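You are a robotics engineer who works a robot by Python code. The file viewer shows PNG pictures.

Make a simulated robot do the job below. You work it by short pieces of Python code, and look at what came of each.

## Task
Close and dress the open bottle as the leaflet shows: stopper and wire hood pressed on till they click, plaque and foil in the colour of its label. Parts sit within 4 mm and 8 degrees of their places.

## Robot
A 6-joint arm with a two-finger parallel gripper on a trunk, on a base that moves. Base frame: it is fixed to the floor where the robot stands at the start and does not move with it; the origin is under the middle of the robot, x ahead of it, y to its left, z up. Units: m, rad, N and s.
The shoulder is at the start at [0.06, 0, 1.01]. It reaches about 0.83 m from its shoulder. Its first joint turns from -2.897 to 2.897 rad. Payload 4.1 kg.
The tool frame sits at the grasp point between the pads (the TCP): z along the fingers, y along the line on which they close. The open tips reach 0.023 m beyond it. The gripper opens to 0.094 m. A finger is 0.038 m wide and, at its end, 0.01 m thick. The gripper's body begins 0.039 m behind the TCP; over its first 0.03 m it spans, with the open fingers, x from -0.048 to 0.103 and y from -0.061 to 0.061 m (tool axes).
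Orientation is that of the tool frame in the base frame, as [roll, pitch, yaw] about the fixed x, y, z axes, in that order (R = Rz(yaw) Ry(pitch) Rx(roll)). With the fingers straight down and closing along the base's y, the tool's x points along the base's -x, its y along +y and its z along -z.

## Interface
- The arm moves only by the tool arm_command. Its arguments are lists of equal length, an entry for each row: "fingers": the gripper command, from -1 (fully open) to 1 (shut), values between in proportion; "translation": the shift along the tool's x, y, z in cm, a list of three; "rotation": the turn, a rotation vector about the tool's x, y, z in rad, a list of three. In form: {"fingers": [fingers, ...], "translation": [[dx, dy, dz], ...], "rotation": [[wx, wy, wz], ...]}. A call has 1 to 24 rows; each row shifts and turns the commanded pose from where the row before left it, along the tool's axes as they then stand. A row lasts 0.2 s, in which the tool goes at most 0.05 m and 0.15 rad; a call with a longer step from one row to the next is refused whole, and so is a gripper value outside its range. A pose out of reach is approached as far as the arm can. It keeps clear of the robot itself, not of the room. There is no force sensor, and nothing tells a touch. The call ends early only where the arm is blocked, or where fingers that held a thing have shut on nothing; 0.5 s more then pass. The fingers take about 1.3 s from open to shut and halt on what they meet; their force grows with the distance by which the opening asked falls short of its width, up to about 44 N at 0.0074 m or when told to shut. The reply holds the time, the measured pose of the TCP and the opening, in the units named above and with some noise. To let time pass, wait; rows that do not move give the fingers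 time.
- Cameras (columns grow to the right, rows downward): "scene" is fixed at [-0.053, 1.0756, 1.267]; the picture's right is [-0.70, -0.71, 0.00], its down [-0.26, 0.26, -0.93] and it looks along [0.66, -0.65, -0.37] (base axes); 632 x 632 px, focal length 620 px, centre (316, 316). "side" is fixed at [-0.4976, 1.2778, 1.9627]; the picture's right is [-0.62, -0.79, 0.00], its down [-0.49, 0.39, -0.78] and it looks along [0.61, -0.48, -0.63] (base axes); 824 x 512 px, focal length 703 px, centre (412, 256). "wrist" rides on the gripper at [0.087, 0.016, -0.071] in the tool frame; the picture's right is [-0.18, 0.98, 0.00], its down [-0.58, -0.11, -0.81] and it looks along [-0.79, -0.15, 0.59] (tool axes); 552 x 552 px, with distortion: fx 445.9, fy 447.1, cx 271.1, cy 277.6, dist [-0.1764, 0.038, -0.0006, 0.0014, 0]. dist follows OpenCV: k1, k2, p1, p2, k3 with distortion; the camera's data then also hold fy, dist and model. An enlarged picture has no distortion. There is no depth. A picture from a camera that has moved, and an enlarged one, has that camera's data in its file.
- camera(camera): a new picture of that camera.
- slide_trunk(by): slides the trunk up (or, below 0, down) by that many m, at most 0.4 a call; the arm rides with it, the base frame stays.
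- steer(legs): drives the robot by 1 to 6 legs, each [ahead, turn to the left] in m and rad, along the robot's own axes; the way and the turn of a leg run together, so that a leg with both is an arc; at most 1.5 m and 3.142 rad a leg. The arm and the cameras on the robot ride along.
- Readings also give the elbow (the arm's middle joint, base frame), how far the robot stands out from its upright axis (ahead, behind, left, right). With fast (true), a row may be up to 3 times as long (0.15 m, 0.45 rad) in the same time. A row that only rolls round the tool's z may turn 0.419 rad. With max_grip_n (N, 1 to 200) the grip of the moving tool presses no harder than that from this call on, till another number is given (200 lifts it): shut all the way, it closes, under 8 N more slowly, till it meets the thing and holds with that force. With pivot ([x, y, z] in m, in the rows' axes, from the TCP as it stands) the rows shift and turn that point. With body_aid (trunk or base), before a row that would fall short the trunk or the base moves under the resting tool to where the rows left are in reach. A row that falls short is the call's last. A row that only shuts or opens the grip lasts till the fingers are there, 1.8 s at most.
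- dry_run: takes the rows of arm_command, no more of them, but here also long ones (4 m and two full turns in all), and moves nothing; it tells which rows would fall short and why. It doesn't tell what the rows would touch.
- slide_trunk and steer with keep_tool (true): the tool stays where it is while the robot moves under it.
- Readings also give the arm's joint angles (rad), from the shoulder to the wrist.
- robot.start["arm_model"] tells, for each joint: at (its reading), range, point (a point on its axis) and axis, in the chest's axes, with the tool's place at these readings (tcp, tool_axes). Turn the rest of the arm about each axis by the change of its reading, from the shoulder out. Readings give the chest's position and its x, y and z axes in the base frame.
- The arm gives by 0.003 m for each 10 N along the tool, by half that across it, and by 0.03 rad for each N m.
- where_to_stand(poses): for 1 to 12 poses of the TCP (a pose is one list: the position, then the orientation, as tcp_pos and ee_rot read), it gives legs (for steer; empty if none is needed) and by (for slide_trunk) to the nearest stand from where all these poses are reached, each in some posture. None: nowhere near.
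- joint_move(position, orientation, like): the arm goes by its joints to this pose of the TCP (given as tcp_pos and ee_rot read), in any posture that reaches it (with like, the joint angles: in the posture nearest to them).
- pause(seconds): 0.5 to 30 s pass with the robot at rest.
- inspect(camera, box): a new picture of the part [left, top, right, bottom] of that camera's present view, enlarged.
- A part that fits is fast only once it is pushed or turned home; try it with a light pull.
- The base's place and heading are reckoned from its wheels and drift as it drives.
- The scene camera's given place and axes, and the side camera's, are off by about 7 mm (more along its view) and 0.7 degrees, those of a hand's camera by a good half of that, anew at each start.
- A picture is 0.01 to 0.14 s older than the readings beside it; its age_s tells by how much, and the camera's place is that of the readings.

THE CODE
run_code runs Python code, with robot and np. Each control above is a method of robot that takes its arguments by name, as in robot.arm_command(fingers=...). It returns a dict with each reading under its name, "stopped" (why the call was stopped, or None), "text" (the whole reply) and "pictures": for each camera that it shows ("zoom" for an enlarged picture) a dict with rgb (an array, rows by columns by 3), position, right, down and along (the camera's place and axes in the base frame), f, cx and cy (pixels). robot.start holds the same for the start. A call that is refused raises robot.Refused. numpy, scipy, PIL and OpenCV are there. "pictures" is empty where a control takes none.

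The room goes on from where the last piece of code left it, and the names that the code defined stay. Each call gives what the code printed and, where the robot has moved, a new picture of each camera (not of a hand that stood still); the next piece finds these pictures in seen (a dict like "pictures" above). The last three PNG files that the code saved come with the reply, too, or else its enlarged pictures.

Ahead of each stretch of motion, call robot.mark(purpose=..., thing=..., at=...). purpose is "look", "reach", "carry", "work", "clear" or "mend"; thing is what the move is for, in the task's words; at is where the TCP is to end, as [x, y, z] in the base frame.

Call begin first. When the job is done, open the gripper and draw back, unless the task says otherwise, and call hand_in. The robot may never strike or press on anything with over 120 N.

Request:
begin()

```text
The code runs in /workdir/runs/start0.
time: 0.0
tcp_pos: [0.3544, 0.243, 1.0974]
ee_rot: [3.142, 0.0, 3.14]
gripper_width: 0.0942
joint angles: [-0.689, 0.033, 0.0, 1.78, 0.0, 1.328, 0.689]
elbow: [0.0951, 0.03, 1.3218]
trunk travel left (down, up): [-0.44, 0.15]
robot x, y, heading: [0.0009, -0.0038, 0.001]
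stands out: [0.407, 0.255, 0.304, 0.268]
chest position: [-0.0004, 0.0007, 1.0096]
chest axes: [[1.0, 0.0, 0.0], [0.0, 1.0, -0.0001], [0.0, 0.0001, 1.0]]
at 0 s; pictures: scene, wrist, side
```

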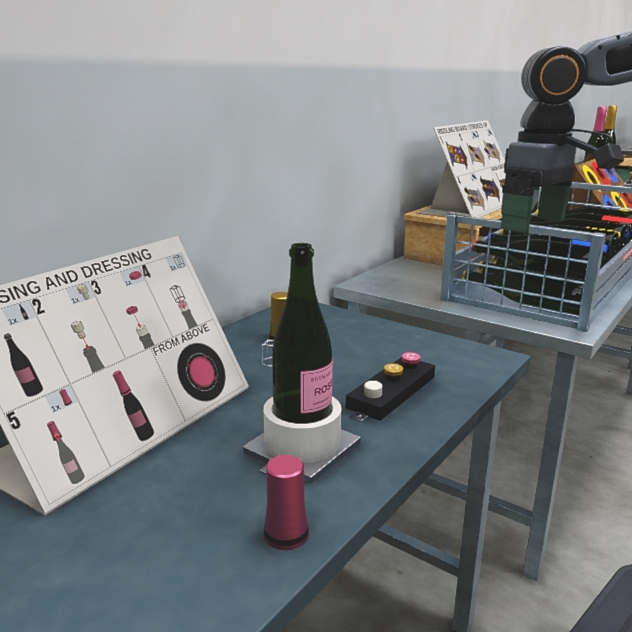

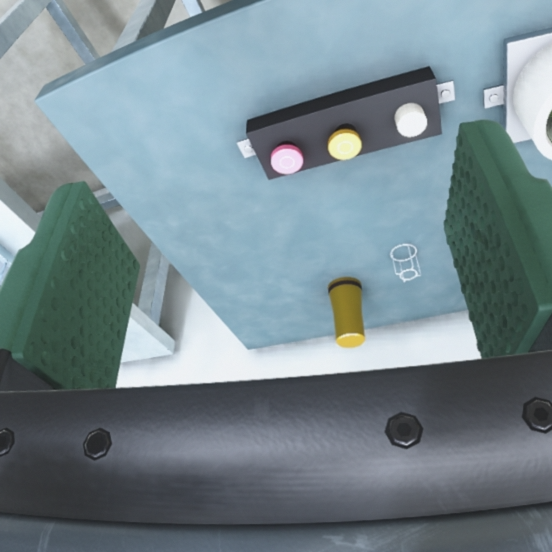

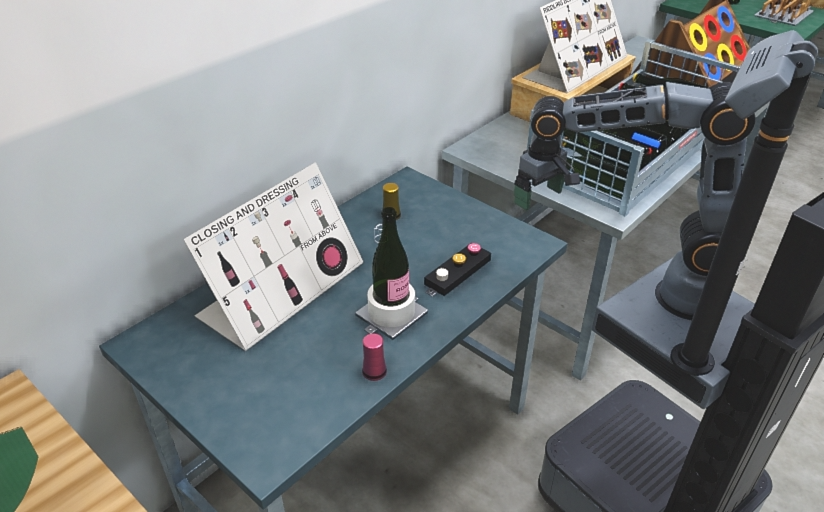

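```python
from PIL import Image
import pprint
print(robot.start.keys())
pprint.pprint(robot.start['arm_model'])
for k,v in robot.start['pictures'].items():
    print(k,{a:b for a,b in v.items() if a!='rgb'})
def zoom(cam,box,name):
    r=robot.inspect(camera=cam,box=box)
    p=r['pictures']['zoom']
    Image.fromarray(p['rgb']).save(name+'.png')
    return p
z1=zoom('scene',[0,230,260,490],'z1')
z2=zoom('side',[175,155,375,355],'z2')
print({a:b for a,b in z1.items() if a!='rgb'}, z1['rgb'].shape)
```

```text
dict_keys(['stopped', 'text', 'time', 'tcp_pos', 'ee_rot', 'gripper_width', 'joint angles', 'elbow', 'trunk travel left (down, up)', 'robot x, y, heading', 'stands out', 'chest position', 'chest axes', 'pictures', 'arm_model'])
{'at': [-0.6901, 0.03229, 0.0, 1.78058, 0.0, 1.32872, 0.69028],
 'axis': [[0.0, 0.0001, -1.0],
          [-0.6367, 0.7711, 0.0001],
          [0.0, 0.0, 0.0],
          [-0.6367, 0.7711, 0.0001],
          [0.7486, 0.6181, -0.2398],
          [-0.6367, 0.7711, 0.0],
          [-0.0001, 0.0, -1.0]],
 'point': [[0.06, -0.0001, -0.1608],
           [0.06, -0.0001, 0.0001],
           [0.0624, 0.0018, 0.0937],
           [0.0957, 0.0293, 0.3109],
           [0.1831, 0.1015, 0.3202],
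           [0.3546, 0.2431, 0.2653],
           [0.3546, 0.2431, 0.1953]],
 'range': [[-2.86234, 2.86234],
           [-1.46608, 2.05949],
           [0.0, 0.0],
           [0.03491, 2.56563],
           [-2.86234, 2.86234],
           [-2.00713, 2.00713],
           [-3.00197, 3.00197]],
 'slides': [False, False, False, False, False, False, False],
 'tcp': [0.3546, 0.2431, 0.0883],
 'tool_axes': [[-1.0, 0.0, 0.0001], [0.0, 1.0, 0.0], [-0.0001, 0.0, -1.0]]}
scene {'position': array([-0.053 ,  1.0756,  1.267 ]), 'right': array([-0.7011, -0.7131,  0.    ]), 'down': array([-0.2622,  0.2578, -0.93  ]), 'along': array([ 0.6631, -0.652 , -0.3677]), 'f': 619.7, 'cx': 316.0, 'cy': 316.0, 'age_s': 0.095}
wrist {'position': array([0.2675, 0.2594, 1.169 ]), 'right': array([ 1.838e-01,  9.830e-01, -6.000e-04]), 'down': array([ 0.5816, -0.1082,  0.8062]), 'along': array([ 0.7924, -0.1486, -0.5916]), 'f': 445.9, 'cx': 271.1, 'cy': 277.6, 'fy': 447.1, 'dist': array([-0.1764,  0.038 , -0.0006,  0.0014,  0.    ]), 'model': 'radial', 'age_s': 0.074}
side {'position': array([-0.4976,  1.2778,  1.9627]), 'right': array([-0.619 , -0.7854,  0.    ]), 'down': array([-0.4927,  0.3884, -0.7787]), 'along': array([ 0.6116, -0.4821, -0.6274]), 'f': 703.4, 'cx': 412.0, 'cy': 256.0, 'age_s': 0.084}
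{'position': array([-0.053 ,  1.0756,  1.267 ]), 'right': array([-0.7011, -0.7131,  0.    ]), 'down': array([-0.2622,  0.2578, -0.93  ]), 'along': array([ 0.6631, -0.652 , -0.3677]), 'f': 1506.4, 'cx': 768.1, 'cy': 209.0, 'age_s': 0.095} (632, 632, 3)
at 0 s; pictures: z1.png, z2.png
```

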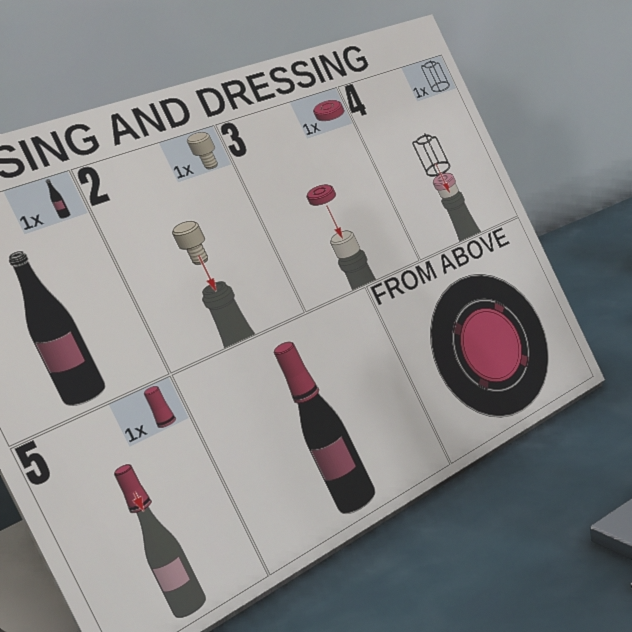

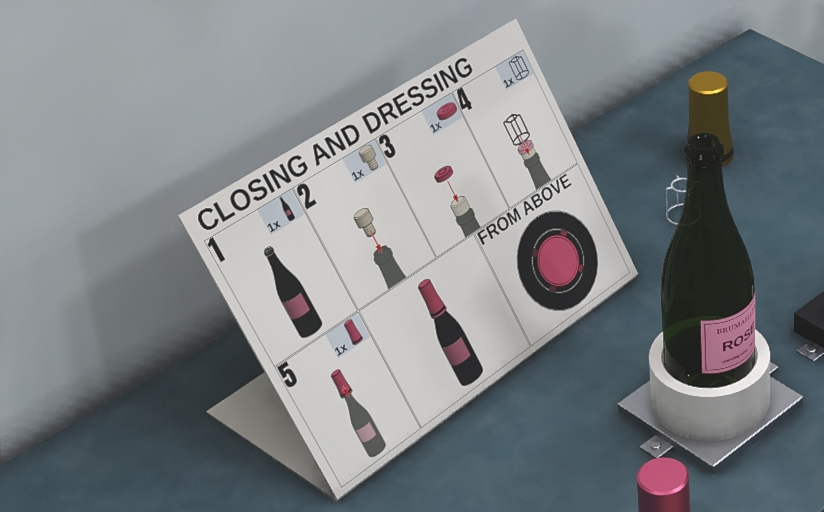

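```python
z=zoom('scene',[55,275,155,375],'z1')
z=zoom('scene',[115,245,215,345],'z2')
z=zoom('scene',[145,315,245,415],'z3')
```

```text
at 0 s; pictures: z1.png, z2.png, z3.png
```

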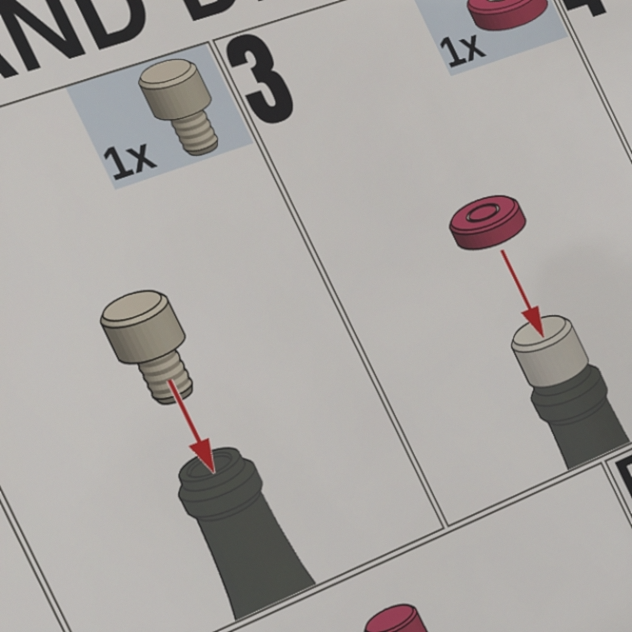

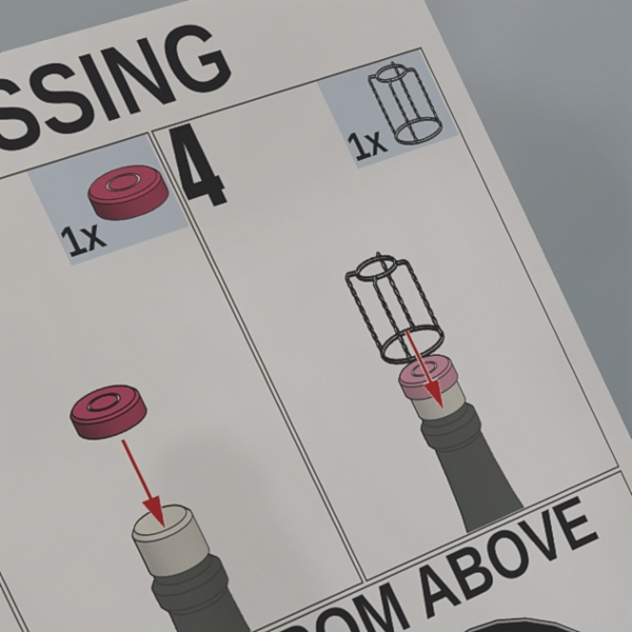

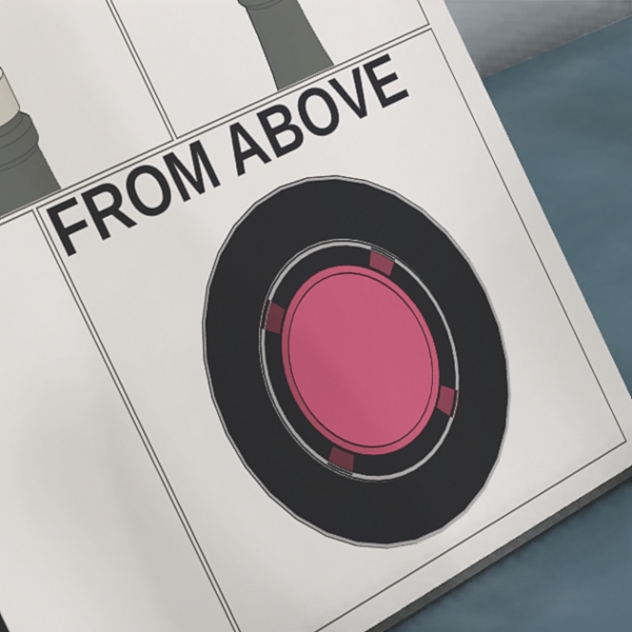

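```python
zt=zoom('scene',[340,330,440,430],'z1')
zb=zoom('scene',[250,220,350,320],'z2')
zf=zoom('scene',[235,450,340,555],'z3')
```

```text
at 0 s; pictures: z1.png, z2.png, z3.png
```

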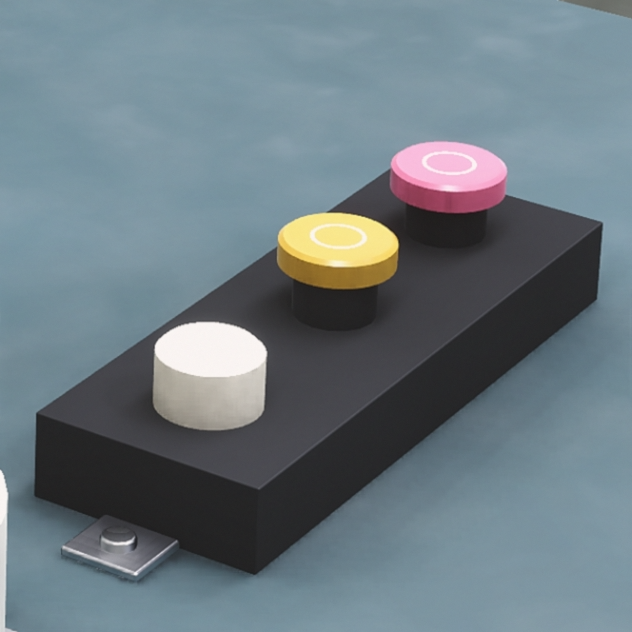

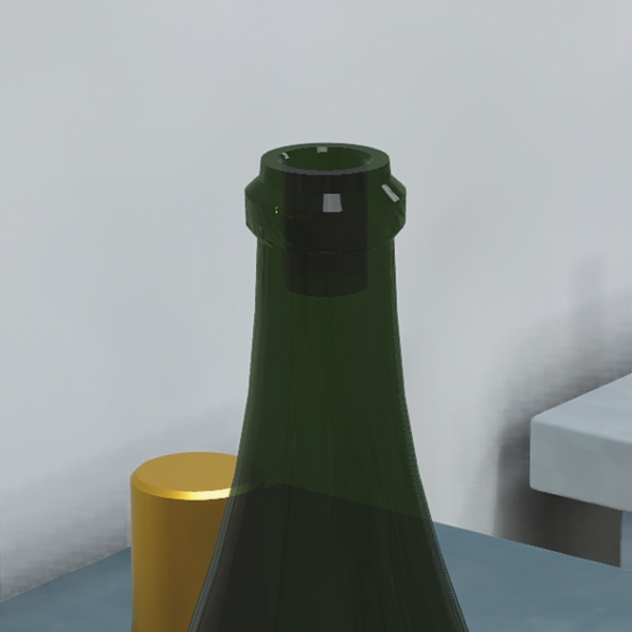

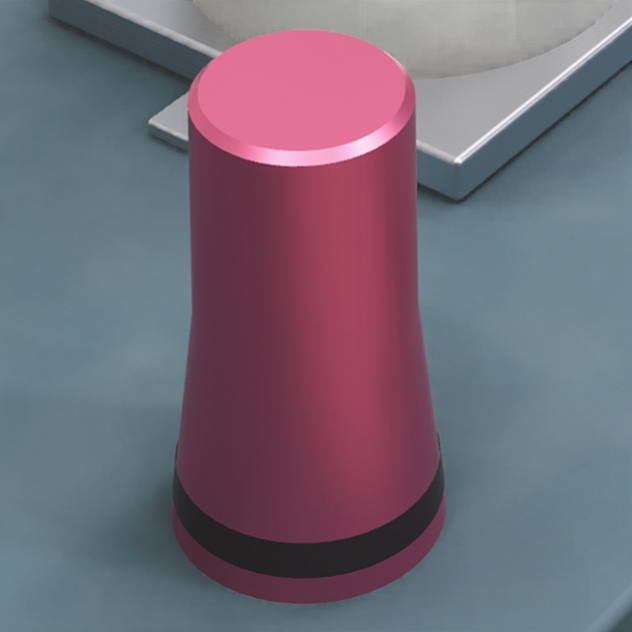

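```python
wt=zoom('wrist',[250,90,380,220],'z1')
ws=zoom('wrist',[360,70,460,170],'z2')
wh=zoom('wrist',[360,215,452,307],'z3')
```

```text
at 0 s; pictures: z1.png, z2.png, z3.png
```

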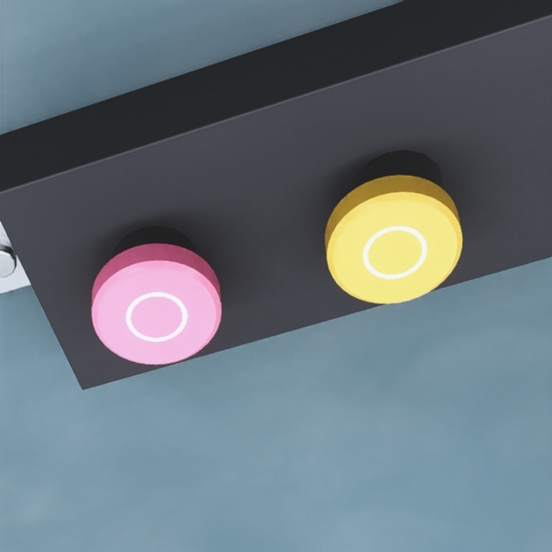

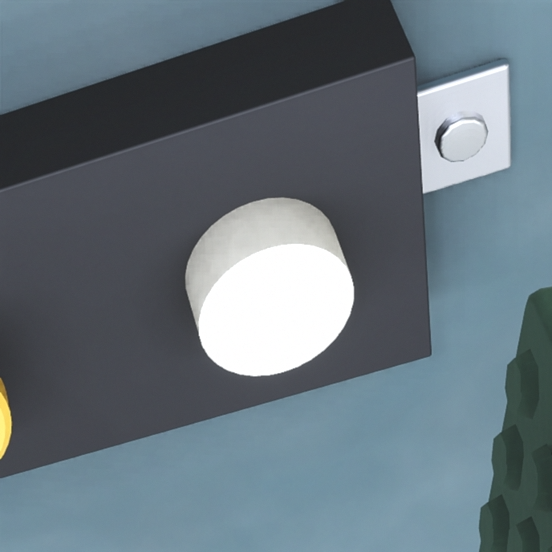

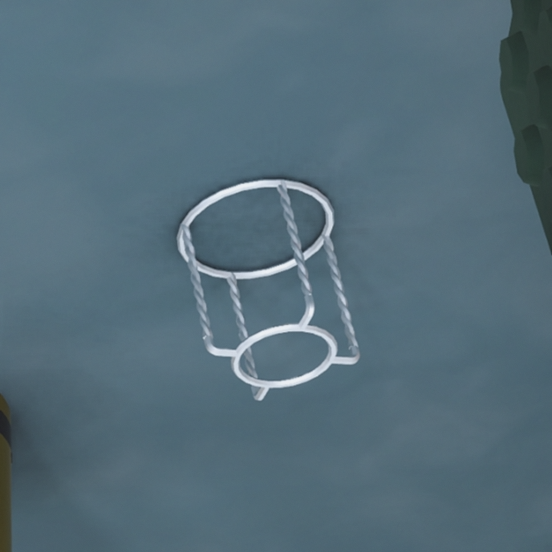

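```python
st=zoom('side',[410,232,510,294],'z1')
sb=zoom('side',[340,175,452,245],'z2')
sf=zoom('side',[320,290,470,383],'z3')
for p in (st,sb,sf): print(p['f'],p['cx'],p['cy'],p['rgb'].shape)
```

```text
5795.6 16.5 198.3 (512, 824, 3)
5144.5 529.0 592.5 (512, 824, 3)
3863.8 505.4 -186.2 (512, 824, 3)
at 0 s; pictures: z1.png, z2.png, z3.png
```

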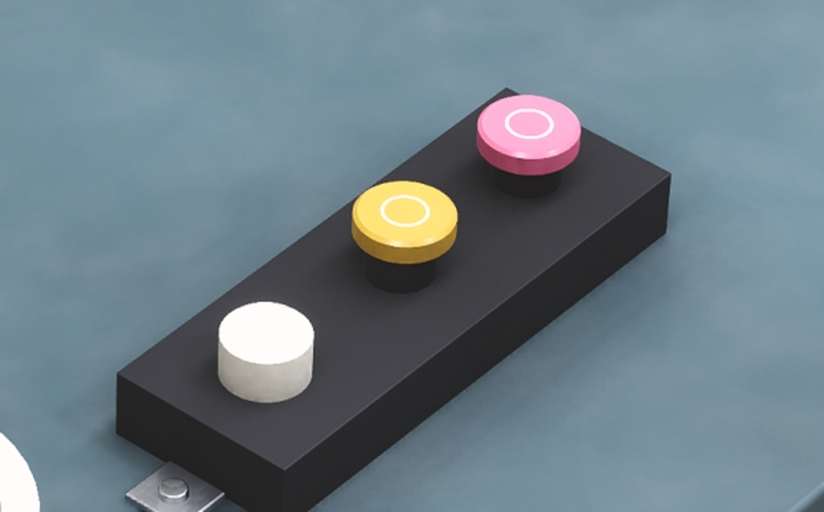

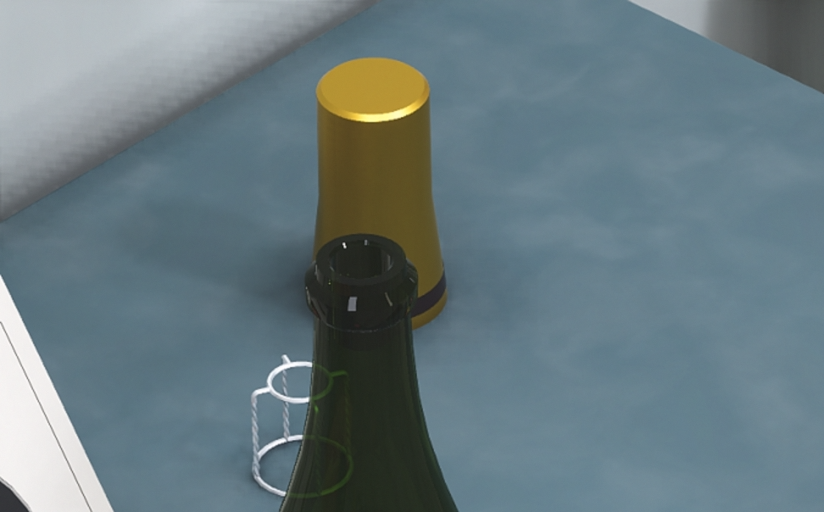

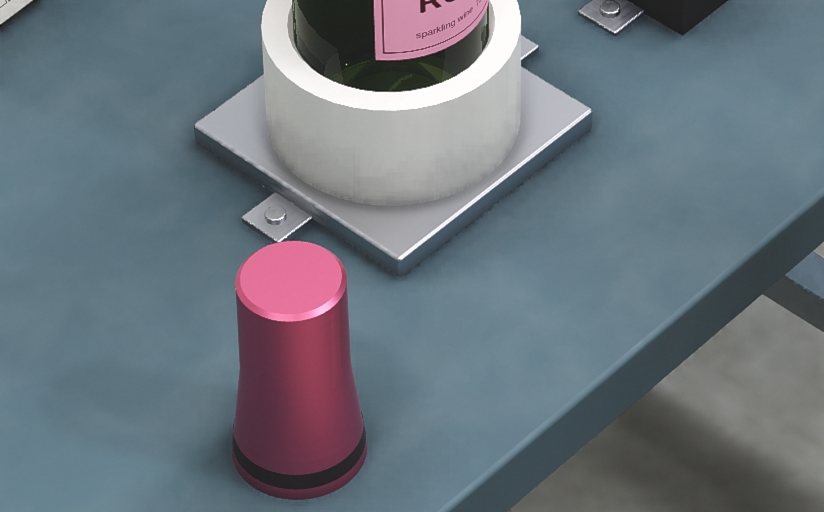

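```python
zg=zoom('scene',[485,140,590,245],'z1')
sg=zoom('side',[480,140,608,220],'z2')
zh=zoom('scene',[225,285,325,385],'z3')
```

```text
at 0 s; pictures: z1.png, z2.png, z3.png
```

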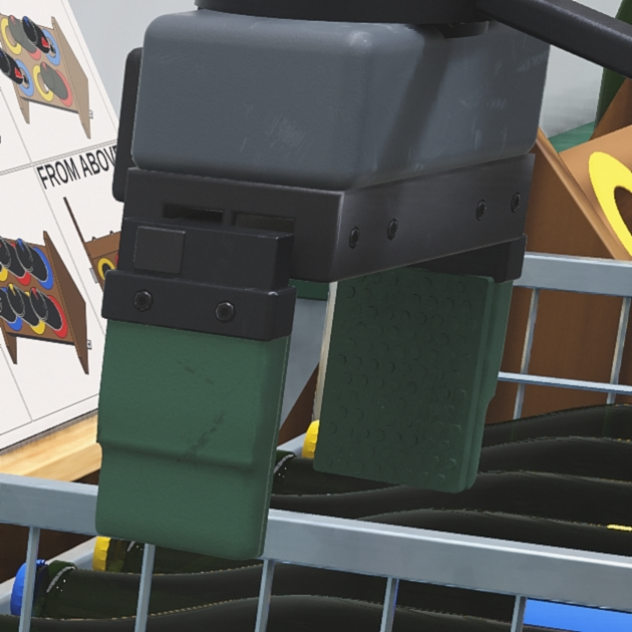

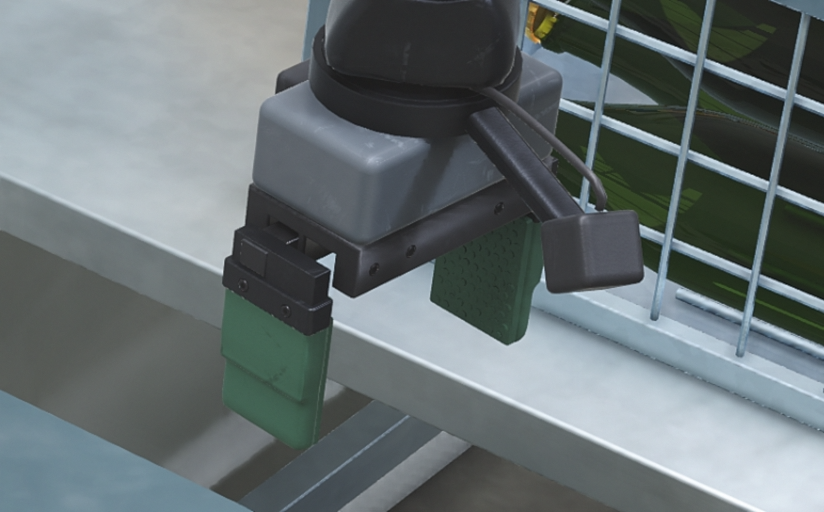

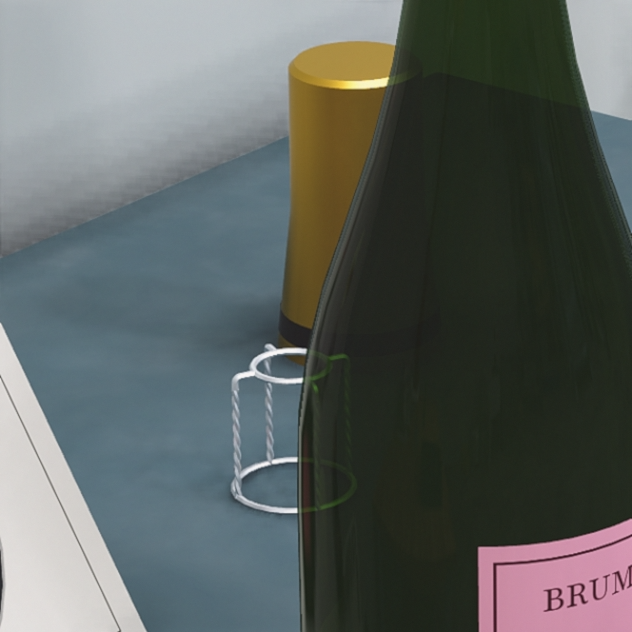

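```python
import cv2
from scipy.spatial.transform import Rotation as Rot
from scipy.optimize import least_squares
def camR(p):
    R=np.stack([p['right'],p['down'],p['along']],1)
    u,s,vt=np.linalg.svd(R); return u@vt
def ray(p,uv):
    if 'dist' in p and p.get('dist') is not None:
        K=np.array([[p['f'],0,p['cx']],[0,p['fy'],p['cy']],[0,0,1.]])
        x,y=cv2.undistortPoints(np.array([[uv]],float),K,np.array(p['dist']))[0,0]
    else:
        x=(uv[0]-p['cx'])/p['f']; y=(uv[1]-p['cy'])/p.get('fy',p['f'])
    d=camR(p)@np.array([x,y,1.]); return np.array(p['position']),d/np.linalg.norm(d)
def tri(obs):
    A=np.zeros((3,3));b=np.zeros(3);rs=[ray(p,uv) for p,uv in obs]
    for o,d in rs:
        M=np.eye(3)-np.outer(d,d);A+=M;b+=M@o
    X=np.linalg.solve(A,b)
    return X,[round(1000*np.linalg.norm(np.cross(X-o,d)),1) for o,d in rs]
np.set_printoptions(precision=4,suppress=True)
OBS={
'stop':[(zt,(210.5,347)),(st,(266.5,332)),(ws,(276,310))],
'gold':[(zt,(337.5,236)),(st,(405.5,210.5)),(wt,(394.5,252))],
'pink':[(zt,(449.5,162.5)),(st,(529.5,123.5)),(wt,(156.5,316.5))],
'tpp':[(zt,(37,414)),(st,(117,374)),(ws,(431,355))],
'tmp':[(zt,(259,489)),(st,(285,469)),(ws,(415,57))],
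'tmm':[(zt,(602,223)),(st,(671,173))],
'tpm':[(st,(506,87)),(wt,(83,389))],
'bolt':[(zt,(118,535)),(st,(173,487)),(ws,(462,140))],
'hoodtop':[(zh,(290,365)),(sb,(300,381)),(wh,(284.5,356))],
'hoodbot':[(zh,(293,485)),(sb,(303,466)),(wh,(256,229))],
'gfoil':[(zh,(354,61)),(sb,(373.5,86))],
'mouth':[(zb,(325,158)),(sb,(360.5,260))],
'pfoil':[(zf,(301.5,90)),(sf,(292,277))],
}
for k,o in OBS.items(): print(k,*tri(o))
print({a:b for a,b in wt.items() if a!='rgb'})
wg=zoom('wrist',[235,265,375,405],'z1')
wc=zoom('wrist',[0,60,240,300],'z2')
wb=zoom('wrist',[392,20,552,180],'z3')
```

```text
stop [0.5499 0.3517 0.7781] [np.float64(7.8), np.float64(4.4), np.float64(4.3)]
gold [0.5652 0.2801 0.7816] [np.float64(8.6), np.float64(4.7), np.float64(5.0)]
pink [0.5755 0.2161 0.7799] [np.float64(9.1), np.float64(4.7), np.float64(5.3)]
tpp [0.5784 0.3893 0.7617] [np.float64(8.5), np.float64(4.2), np.float64(5.1)]
tmp [0.5101 0.3777 0.7617] [np.float64(7.8), np.float64(4.9), np.float64(4.1)]
tmm [0.5581 0.1593 0.7425] [np.float64(6.2), np.float64(6.2)]
tpm [0.6144 0.1914 0.766 ] [np.float64(0.5), np.float64(0.5)]
bolt [0.5424 0.3955 0.7417] [np.float64(7.8), np.float64(4.7), np.float64(4.1)]
hoodtop [0.8075 0.3604 0.7796] [np.float64(10.4), np.float64(3.6), np.float64(7.0)]
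hoodbot [0.8076 0.3606 0.7381] [np.float64(10.2), np.float64(3.7), np.float64(6.8)]
gfoil [0.9115 0.2411 0.8152] [np.float64(5.1), np.float64(5.1)]
mouth [0.5543 0.511  1.0453] [np.float64(3.3), np.float64(3.3)]
pfoil [0.4331 0.6536 0.8166] [np.float64(2.1), np.float64(2.1)]
{'position': array([0.2675, 0.2594, 1.169 ]), 'right': array([ 0.1838,  0.983 , -0.0006]), 'down': array([ 0.5816, -0.1082,  0.8062]), 'along': array([ 0.7924, -0.1486, -0.5916]), 'f': 1790.1, 'cx': 92.2, 'cy': 783.4, 'age_s': 0.074}
at 0 s; pictures: z1.png, z2.png, z3.png
```

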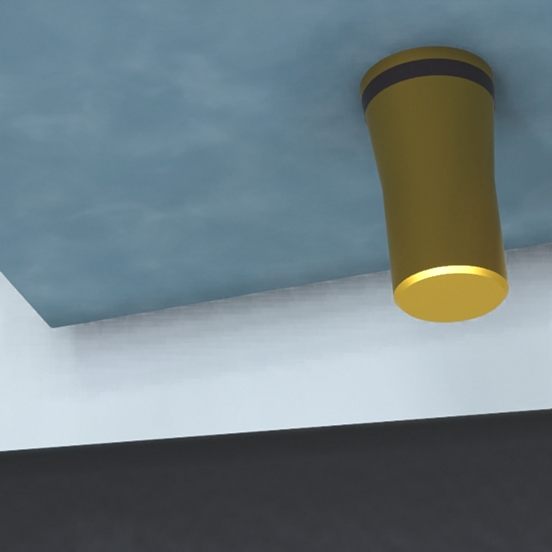

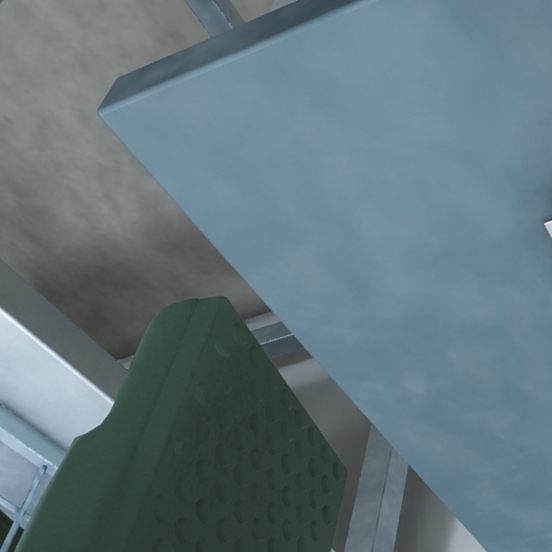

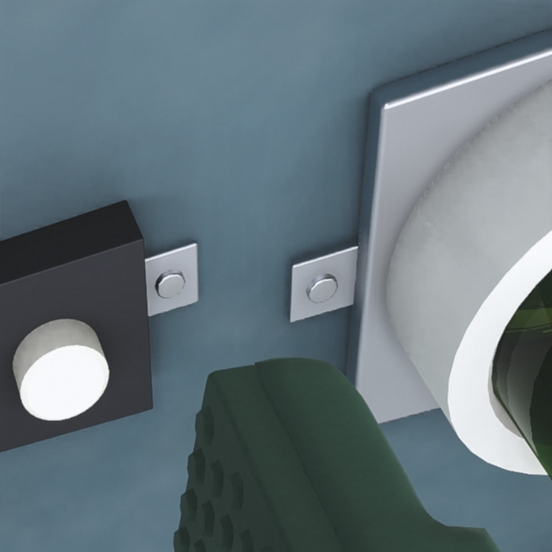

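```python
zc1=zoom('scene',[490,310,600,420],'z1')
sc1=zoom('side',[510,195,640,276],'z2')
zl=zoom('scene',[110,225,280,395],'z3')
```

```text
at 0 s; pictures: z1.png, z2.png, z3.png
```

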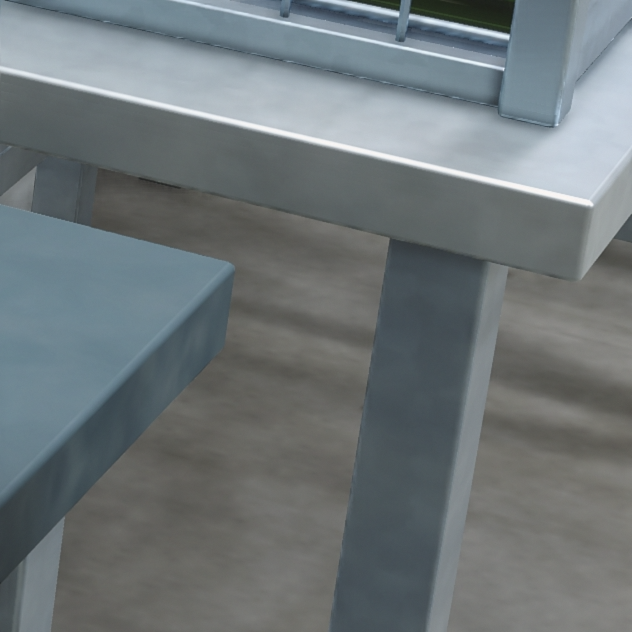

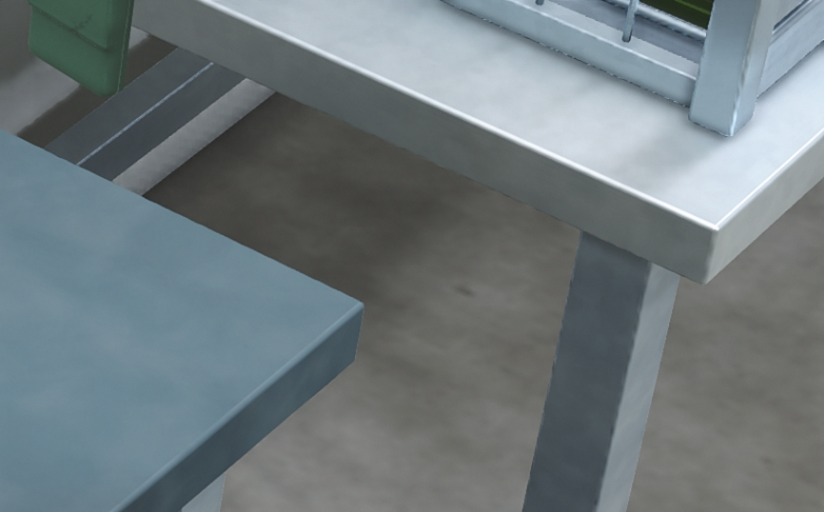

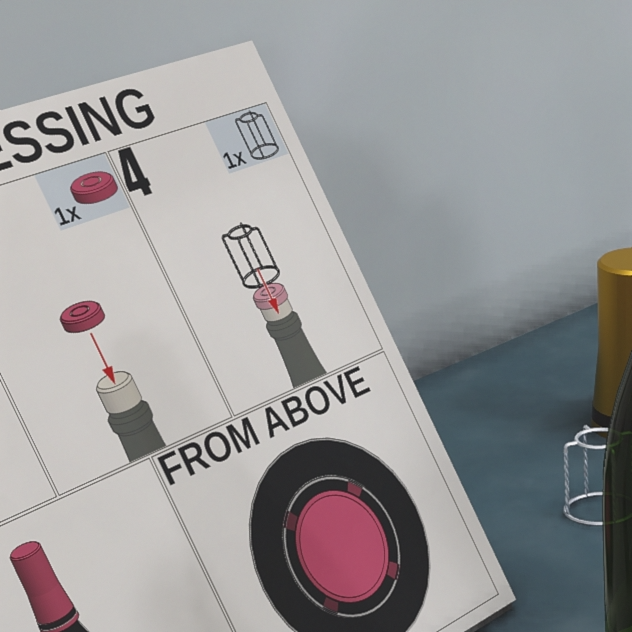

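```python
wl=zoom('wrist',[0,360,150,510],'z1')
wr=zoom('wrist',[372,330,552,510],'z2')
zp=zoom('scene',[235,370,375,510],'z3')
```

```text
at 0 s; pictures: z1.png, z2.png, z3.png
```

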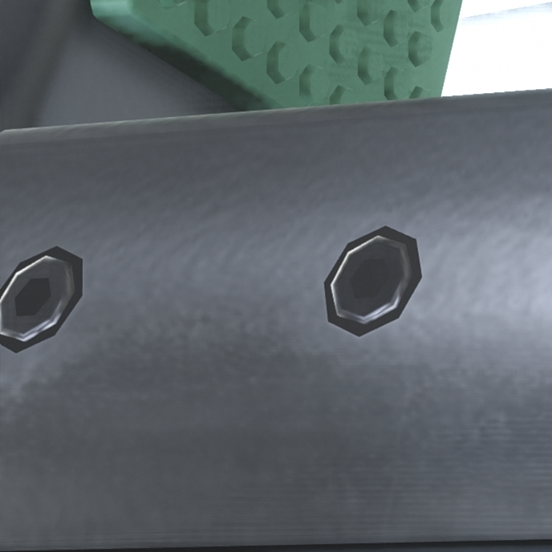

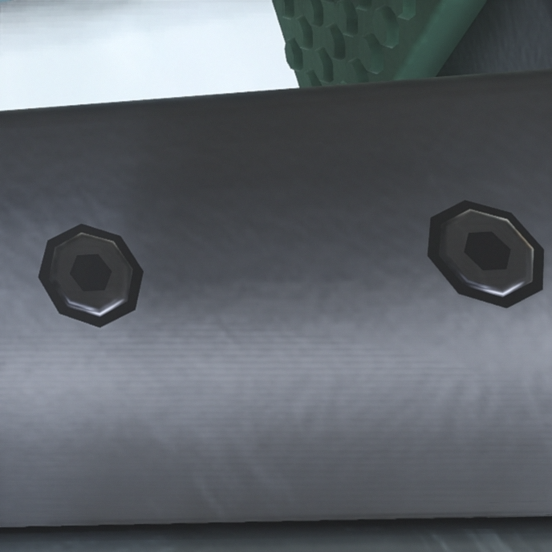

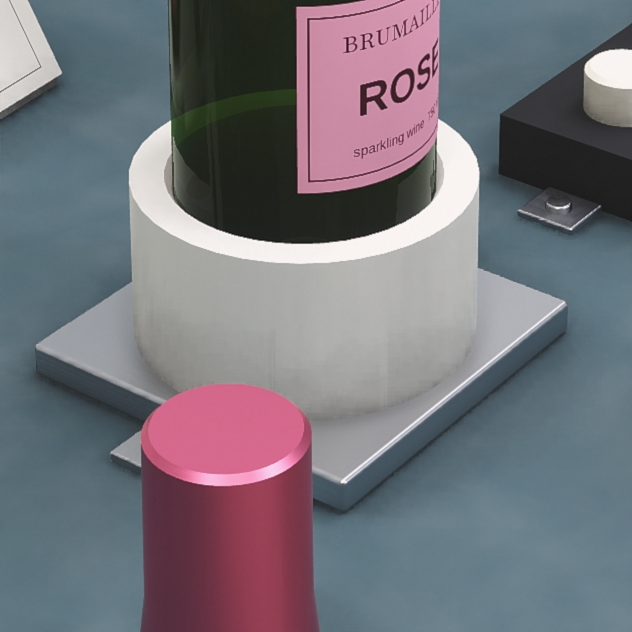

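```python
zfar=zoom('scene',[415,110,530,225],'z1')
sfar=zoom('side',[495,0,665,106],'z2')
zl2=zoom('scene',[0,440,105,545],'z3')
```

```text
at 0 s; pictures: z1.png, z2.png, z3.png
```

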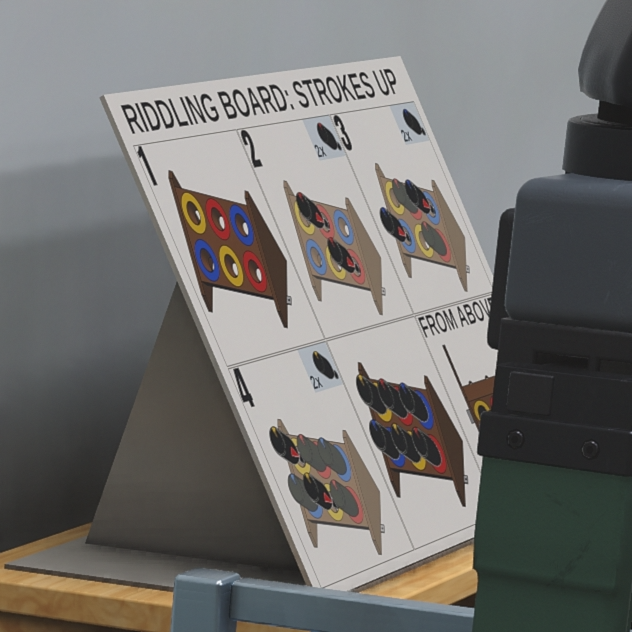

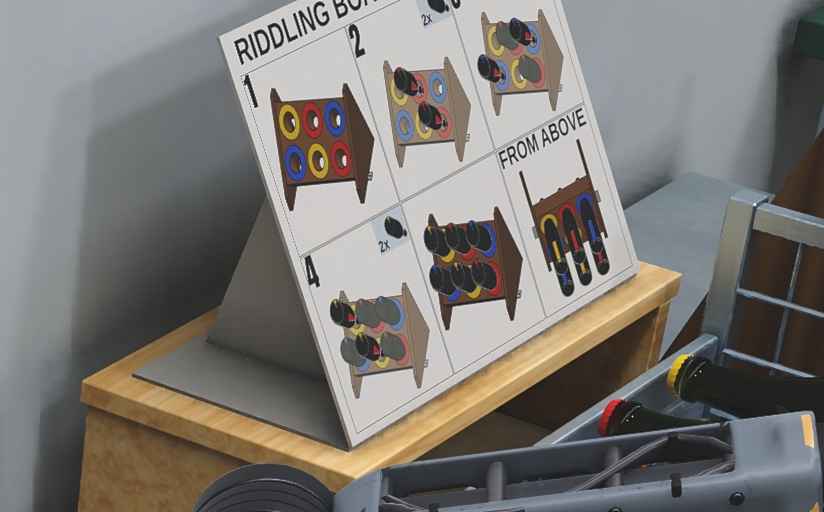

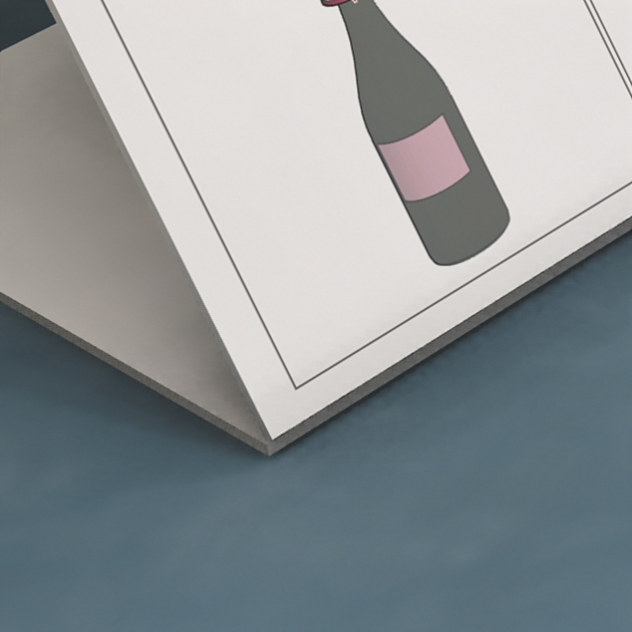

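```python
def camname(p):
    if np.linalg.norm(np.array(p['position'])-robot.start['pictures']['scene']['position'])<1e-3: return 'scene'
    if np.linalg.norm(np.array(p['position'])-robot.start['pictures']['side']['position'])<1e-3: return 'side'
    return 'wrist'
def Rof(rpy): return Rot.from_euler('xyz',rpy).as_matrix()
OBS['gfoil'].append((wg,(451,297)))
OBS.update({
'tabc':[(zc1,(233,265)),(sc1,(362,305)),(wc,(99,112))],
'tab2':[(zc1,(591,204)),(sc1,(716,228))],
'lfa':[(zl,(253,41)),(z2,(516,19))],
'lfb':[(zl,(267,102)),(z2,(526,50))],
'lfc':[(zl,(498,594)),(z2,(625,272))],
'lfd':[(zl2,(297,388)),(z2,(342,480))],
'fara':[(zfar,(105,95)),(sfar,(221,36))],
'farb':[(zfar,(325,340)),(sfar,(402,202))],
'farc':[(zfar,(5,566)),(sfar,(132,375))],
'hpp':[(zp,(37,347)),(sf,(195,125))],
'hmp':[(zp,(344,483)),(sf,(400,259))],
'hmm':[(zp,(566,304)),(sf,(591,110)),(wb,(384,106))],
})
# tool-fixed features: name -> (function of tool params, obs)
T0=(np.array(robot.start['tcp_pos']),Rof(robot.start['ee_rot']))
TOBS=[('s',+2,zg,(354,237),T0),('s',+1,zg,(392,229),T0),('s',-1,zg,(481,209),T0),('s',-2,zg,(516,202),T0),
('s',+2,sg,(374,269),T0),('s',+1,sg,(411,250),T0),('s',-1,sg,(499,208),T0),
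('s',+2,wr,(488,250),T0),('s',+1,wr,(91,272),T0),('s',-1,wl,(370,278),T0),('s',-2,wl,(33,297),T0),
('f',-1,zg,(142,300),T0),('f',+1,zg,(226,311),T0),('f',-1,sg,(242,287),T0),('f',+1,sg,(286,311),T0)]
CAL={'scene':np.zeros(6),'side':np.zeros(6),'wrist':np.zeros(6)}
def pose(p,cal=None):
    c=(cal or CAL)[camname(p)]; R=camR(p)
    return np.array(p['position'])+R@c[:3], R@Rot.from_rotvec(c[3:]).as_matrix()
def proj(p,X,cal=None):
    o,R=pose(p,cal); q=(np.asarray(X)-o)@R
    x=q[...,0]/q[...,2]; y=q[...,1]/q[...,2]
    if p.get('dist') is not None:
        k1,k2,p1,p2,k3=p['dist']; r2=x*x+y*y; s=1+k1*r2+k2*r2*r2
        x,y=x*s+2*p1*x*y+p2*(r2+2*x*x), y*s+p1*(r2+2*y*y)+2*p2*x*y
    return np.stack([p['f']*x+p['cx'],p.get('fy',p['f'])*y+p['cy']],-1)
def ray(p,uv):
    if p.get('dist') is not None:
        K=np.array([[p['f'],0,p['cx']],[0,p['fy'],p['cy']],[0,0,1.]])
        x,y=cv2.undistortPointsIter(np.array([[uv]],float),K,np.array(p['dist']),None,None,(3,50,1e-9))[0,0]
    else:
        x=(uv[0]-p['cx'])/p['f']; y=(uv[1]-p['cy'])/p.get('fy',p['f'])
    o,R=pose(p); d=R@np.array([x,y,1.]); return o,d/np.linalg.norm(d)
def onz(p,uv,z):
    o,d=ray(p,uv); return o+d*(z-o[2])/d[2]
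SAMEZ=[['tpp','tmp','tmm','tpm'],['hpp','hmp','hmm'],['gold','pink'],['gfoil','pfoil'],['lfc','lfd']]
def bundle(verbose=True):
    names=list(OBS)
    X0=np.concatenate([tri(OBS[n])[0] for n in names])
    tp0=np.array([0.025,0.02,0.04,-0.048, 0.01,0.06,-0.03])
    x0=np.concatenate([CAL['scene'],CAL['side'],CAL['wrist'],tp0,X0])
    def unpack(x):
        return {'scene':x[:6],'side':x[6:12],'wrist':x[12:18]},x[18:25],dict(zip(names,x[25:].reshape(-1,3)))
    def res(x):
        cal,tp,P=unpack(x); r=[]
        for k,s in (('scene',1),('side',1),('wrist',.55)):
            r+=list(cal[k]/(s*np.array([.004,.004,.007,.007,.007,.007])))
        for n in names:
            for p,uv in OBS[n]: r+=list((proj(p,P[n],cal)-uv)/1.2)
        for kind,i,p,uv,T in TOBS:
            if kind=='s': q=np.array([tp[0],np.sign(i)*tp[abs(i)],tp[3]])
            else: q=np.array([i*tp[4],tp[5],tp[6]])
            r+=list((proj(p,T[0]+T[1]@q,cal)-uv)/(6 if camname(p)=='wrist' else 1.5))
        for g in SAMEZ:
            zs=np.array([P[n][2] for n in g]); r+=list((zs-zs.mean())/0.0002)
        r+=list((P['hoodtop']-P['hoodbot'])[:2]/0.0003)
        r.append((P['hoodbot'][2]-0.0015-P['tabc'][2])/0.001)
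        return np.array(r)
    s=least_squares(res,x0,x_scale=0.01,loss='soft_l1')
    cal,tp,P=unpack(s.x); CAL.update(cal)
    C=np.linalg.inv(s.jac.T@s.jac); sd=np.sqrt(np.diag(C))
    if verbose:
        print('cost',s.cost,'n',len(s.fun)); 
        for i,k in enumerate(cal): print(k,cal[k],sd[6*i:6*i+6])
        print('tp',tp)
        for i,n in enumerate(names): print(n,P[n],sd[25+3*i:28+3*i],[np.round(proj(p,P[n])-uv,1).tolist() for p,uv in OBS[n]])
    return P,tp
P,tp=bundle()
```

```text
cost 18.52879638823372 n 186
scene [ 0.0028 -0.0045 -0.0026  0.0099 -0.0054 -0.0048] [0.0022 0.0027 0.0036 0.0017 0.0022 0.0019]
side [-0.0014 -0.0016 -0.0014  0.0006  0.0017  0.0023] [0.0032 0.0031 0.0061 0.0019 0.002  0.0021]
wrist [-0.0003 -0.0011  0.0051 -0.0003 -0.003   0.001 ] [0.0003 0.0022 0.0018 0.0019 0.0025 0.0021]
tp [ 0.0255  0.0216  0.0394 -0.0508  0.0102  0.0633 -0.0356]
stop [0.55   0.3493 0.7859] [0.0014 0.0011 0.0034] [[0.7, 2.2], [0.4, -0.1], [0.4, 1.3]]
gold [0.5637 0.2795 0.7915] [0.0014 0.0011 0.0034] [[0.5, 0.0], [-0.3, -0.1], [0.2, 0.2]]
pink [0.5724 0.2175 0.7915] [0.0015 0.0011 0.0034] [[-0.2, 0.3], [0.1, -0.2], [-0.1, -0.1]]
tpp [0.5791 0.3863 0.769 ] [0.0015 0.0012 0.0034] [[-0.6, -0.8], [0.2, -1.1], [0.0, -1.1]]
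tmp [0.511  0.3748 0.7691] [0.0013 0.0011 0.0034] [[-0.4, -0.2], [-0.6, 0.3], [-0.6, -0.5]]
tmm [0.5439 0.1787 0.7691] [0.0015 0.0014 0.0034] [[0.1, -0.4], [-0.1, 0.3]]
tpm [0.6124 0.1901 0.7691] [0.0017 0.0013 0.0034] [[-0.0, 0.3], [-0.1, 0.2]]
bolt [0.5433 0.3924 0.749 ] [0.0014 0.0012 0.0034] [[0.1, 0.3], [0.4, 0.1], [0.2, 0.3]]
hoodtop [0.8084 0.3579 0.786 ] [0.0024 0.0016 0.0036] [[0.2, 0.1], [-0.1, 0.1], [0.2, 0.1]]
hoodbot [0.8084 0.358  0.7448] [0.0024 0.0016 0.0037] [[0.2, 0.2], [-0.2, 0.1], [-0.2, 0.2]]
gfoil [0.8831 0.2648 0.8451] [0.0027 0.0017 0.0035] [[0.5, 0.3], [-0.6, -0.2], [-0.0, 0.1]]
mouth [0.5402 0.5228 1.0627] [0.0014 0.0016 0.0029] [[-0.3, -0.1], [0.4, 0.1]]
pfoil [0.4148 0.6672 0.845 ] [0.0014 0.0019 0.0035] [[0.3, -0.1], [-0.8, 0.1]]
tabc [ 0.4655 -0.0436  0.7431] [0.0016 0.0022 0.0037] [[-0.1, -0.1], [-0.3, -0.3], [-0.2, -0.5]]
tab2 [ 0.4184 -0.2394  0.7223] [0.0022 0.0035 0.0039] [[-0.4, -0.4], [0.4, 0.6]]
lfa [0.895  0.495  1.0079] [0.0043 0.0029 0.0035] [[-0.4, -0.0], [1.0, 0.0]]
lfb [0.8765 0.5008 0.9824] [0.0044 0.003  0.0036] [[0.5, 0.0], [-1.9, -0.0]]
lfc [0.7549 0.4684 0.7529] [0.0052 0.0041 0.0049] [[-0.6, 0.4], [4.7, -0.5]]
lfd [0.6631 0.8591 0.7529] [0.0051 0.0031 0.0049] [[0.0, -0.3], [-0.2, 6.0]]
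fara [ 1.084  -0.523   1.1358] [0.0052 0.0054 0.0038] [[-0.2, -0.1], [0.2, 0.1]]
farb [ 1.0296 -0.6787  0.9955] [0.0055 0.0065 0.0041] [[0.3, 0.1], [-0.3, -0.2]]
farc [ 1.1241 -0.5127  0.8736] [0.0059 0.0061 0.0044] [[-0.3, -0.1], [0.4, 0.2]]
hpp [0.5938 0.5952 0.754 ] [0.0019 0.0019 0.0034] [[-0.3, 0.2], [0.5, -0.1]]
hmp [0.4683 0.5736 0.754 ] [0.0014 0.0017 0.0034] [[-0.2, 0.3], [0.3, -0.3]]
hmm [0.4896 0.4481 0.754 ] [0.0013 0.0013 0.0034] [[-0.3, -0.4], [0.1, 0.1], [-0.0, -0.3]]
at 0 s; pictures: none, as the robot has not moved
```

```python
def width(p,X,px):
    o,R=pose(p); return px*((X-o)@R)[2]/p['f']
print('stop d',width(zt,P['stop'],113),'plaque',width(zt,P['pink'],117),'lip',width(zb,P['mouth'],129),'bore',width(zb,P['mouth'],81),'ring',width(zb,P['mouth'],162))
print('foil',width(zf,P['pfoil'],228),width(zf,P['pfoil']-[0,0,.1],274),'hood',width(zh,P['hoodbot'],126),width(zh,P['hoodtop'],80))
legs=[onz(wh,uv,P['hoodbot'][2]) for uv in [(282,184),(329,236),(232,274),(185,226)]]
for l in legs:
    d=l-P['hoodbot']; print(d,np.hypot(*d[:2]),np.degrees(np.arctan2(d[1],d[0])))
# label azimuth
for uv,uv2 in [((297,193),(376,60))]:
    X,e=tri([(zp,uv),(sf,uv2)]); d=X-P['mouth']; print('label edge',X,e,np.degrees(np.arctan2(d[1],d[0])),np.hypot(*d[:2]))
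# rectify leaflet
a=P['lfb'];ex=P['lfc']-P['lfd'];ey=P['lfc']-P['lfb'];W=np.linalg.norm(ex);H=np.linalg.norm(ey);print(W,H,ex@ey/W/H)
ex/=W;ey/=H
def rect(p,u0,u1,v0,v1,s):
    u,v=np.meshgrid(np.arange(u0,u1,1/s),np.arange(v0,v1,1/s))
    X=a+u[...,None]*ex+v[...,None]*ey; m=proj(p,X).astype(np.float32)
    return cv2.remap(p['rgb'],m[...,0],m[...,1],cv2.INTER_CUBIC)
pa=robot.inspect(camera='scene',box=[115,245,215,345])['pictures']['zoom']
pb=robot.inspect(camera='scene',box=[40,275,145,380])['pictures']['zoom']
Image.fromarray(np.hstack([rect(pb,-0.3,-0.19,0,0.135,5500),rect(pa,-0.11,0.0,0,0.135,5500)])).save('z1.png')
Image.fromarray(rect(z2,-0.41,0.01,-0.01,0.27,2200)).save('z2.png')
srob=zoom('side',[480,230,824,512],'z3')
```

```text
stop d 0.030331448972362802 plaque 0.03435492396074548 lip 0.02742347736846555 bore 0.017219392766245813 ring 0.03443878553249163
foil 0.04478528348892198 0.05645396485405369 hood 0.03967704803982615 0.02489091777525807
[-0.0173  0.0056  0.    ] 0.01820874658364749 162.04127762193346
[ 0.0064  0.0189 -0.    ] 0.019987117203872088 71.30358748589896
[ 0.0181 -0.0052  0.    ] 0.018827090391050794 -16.18222136185474
[-0.0047 -0.0181  0.    ] 0.018752467262664708 -104.62828081543351
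label edge [0.5097 0.554  0.8309] [np.float64(0.2), np.float64(0.2)] 134.4868025169737 0.04363457380465059
0.4012794354056696 0.2617162707892378 0.014002745359713208
at 0 s; pictures: z1.png, z2.png, z3.png
```

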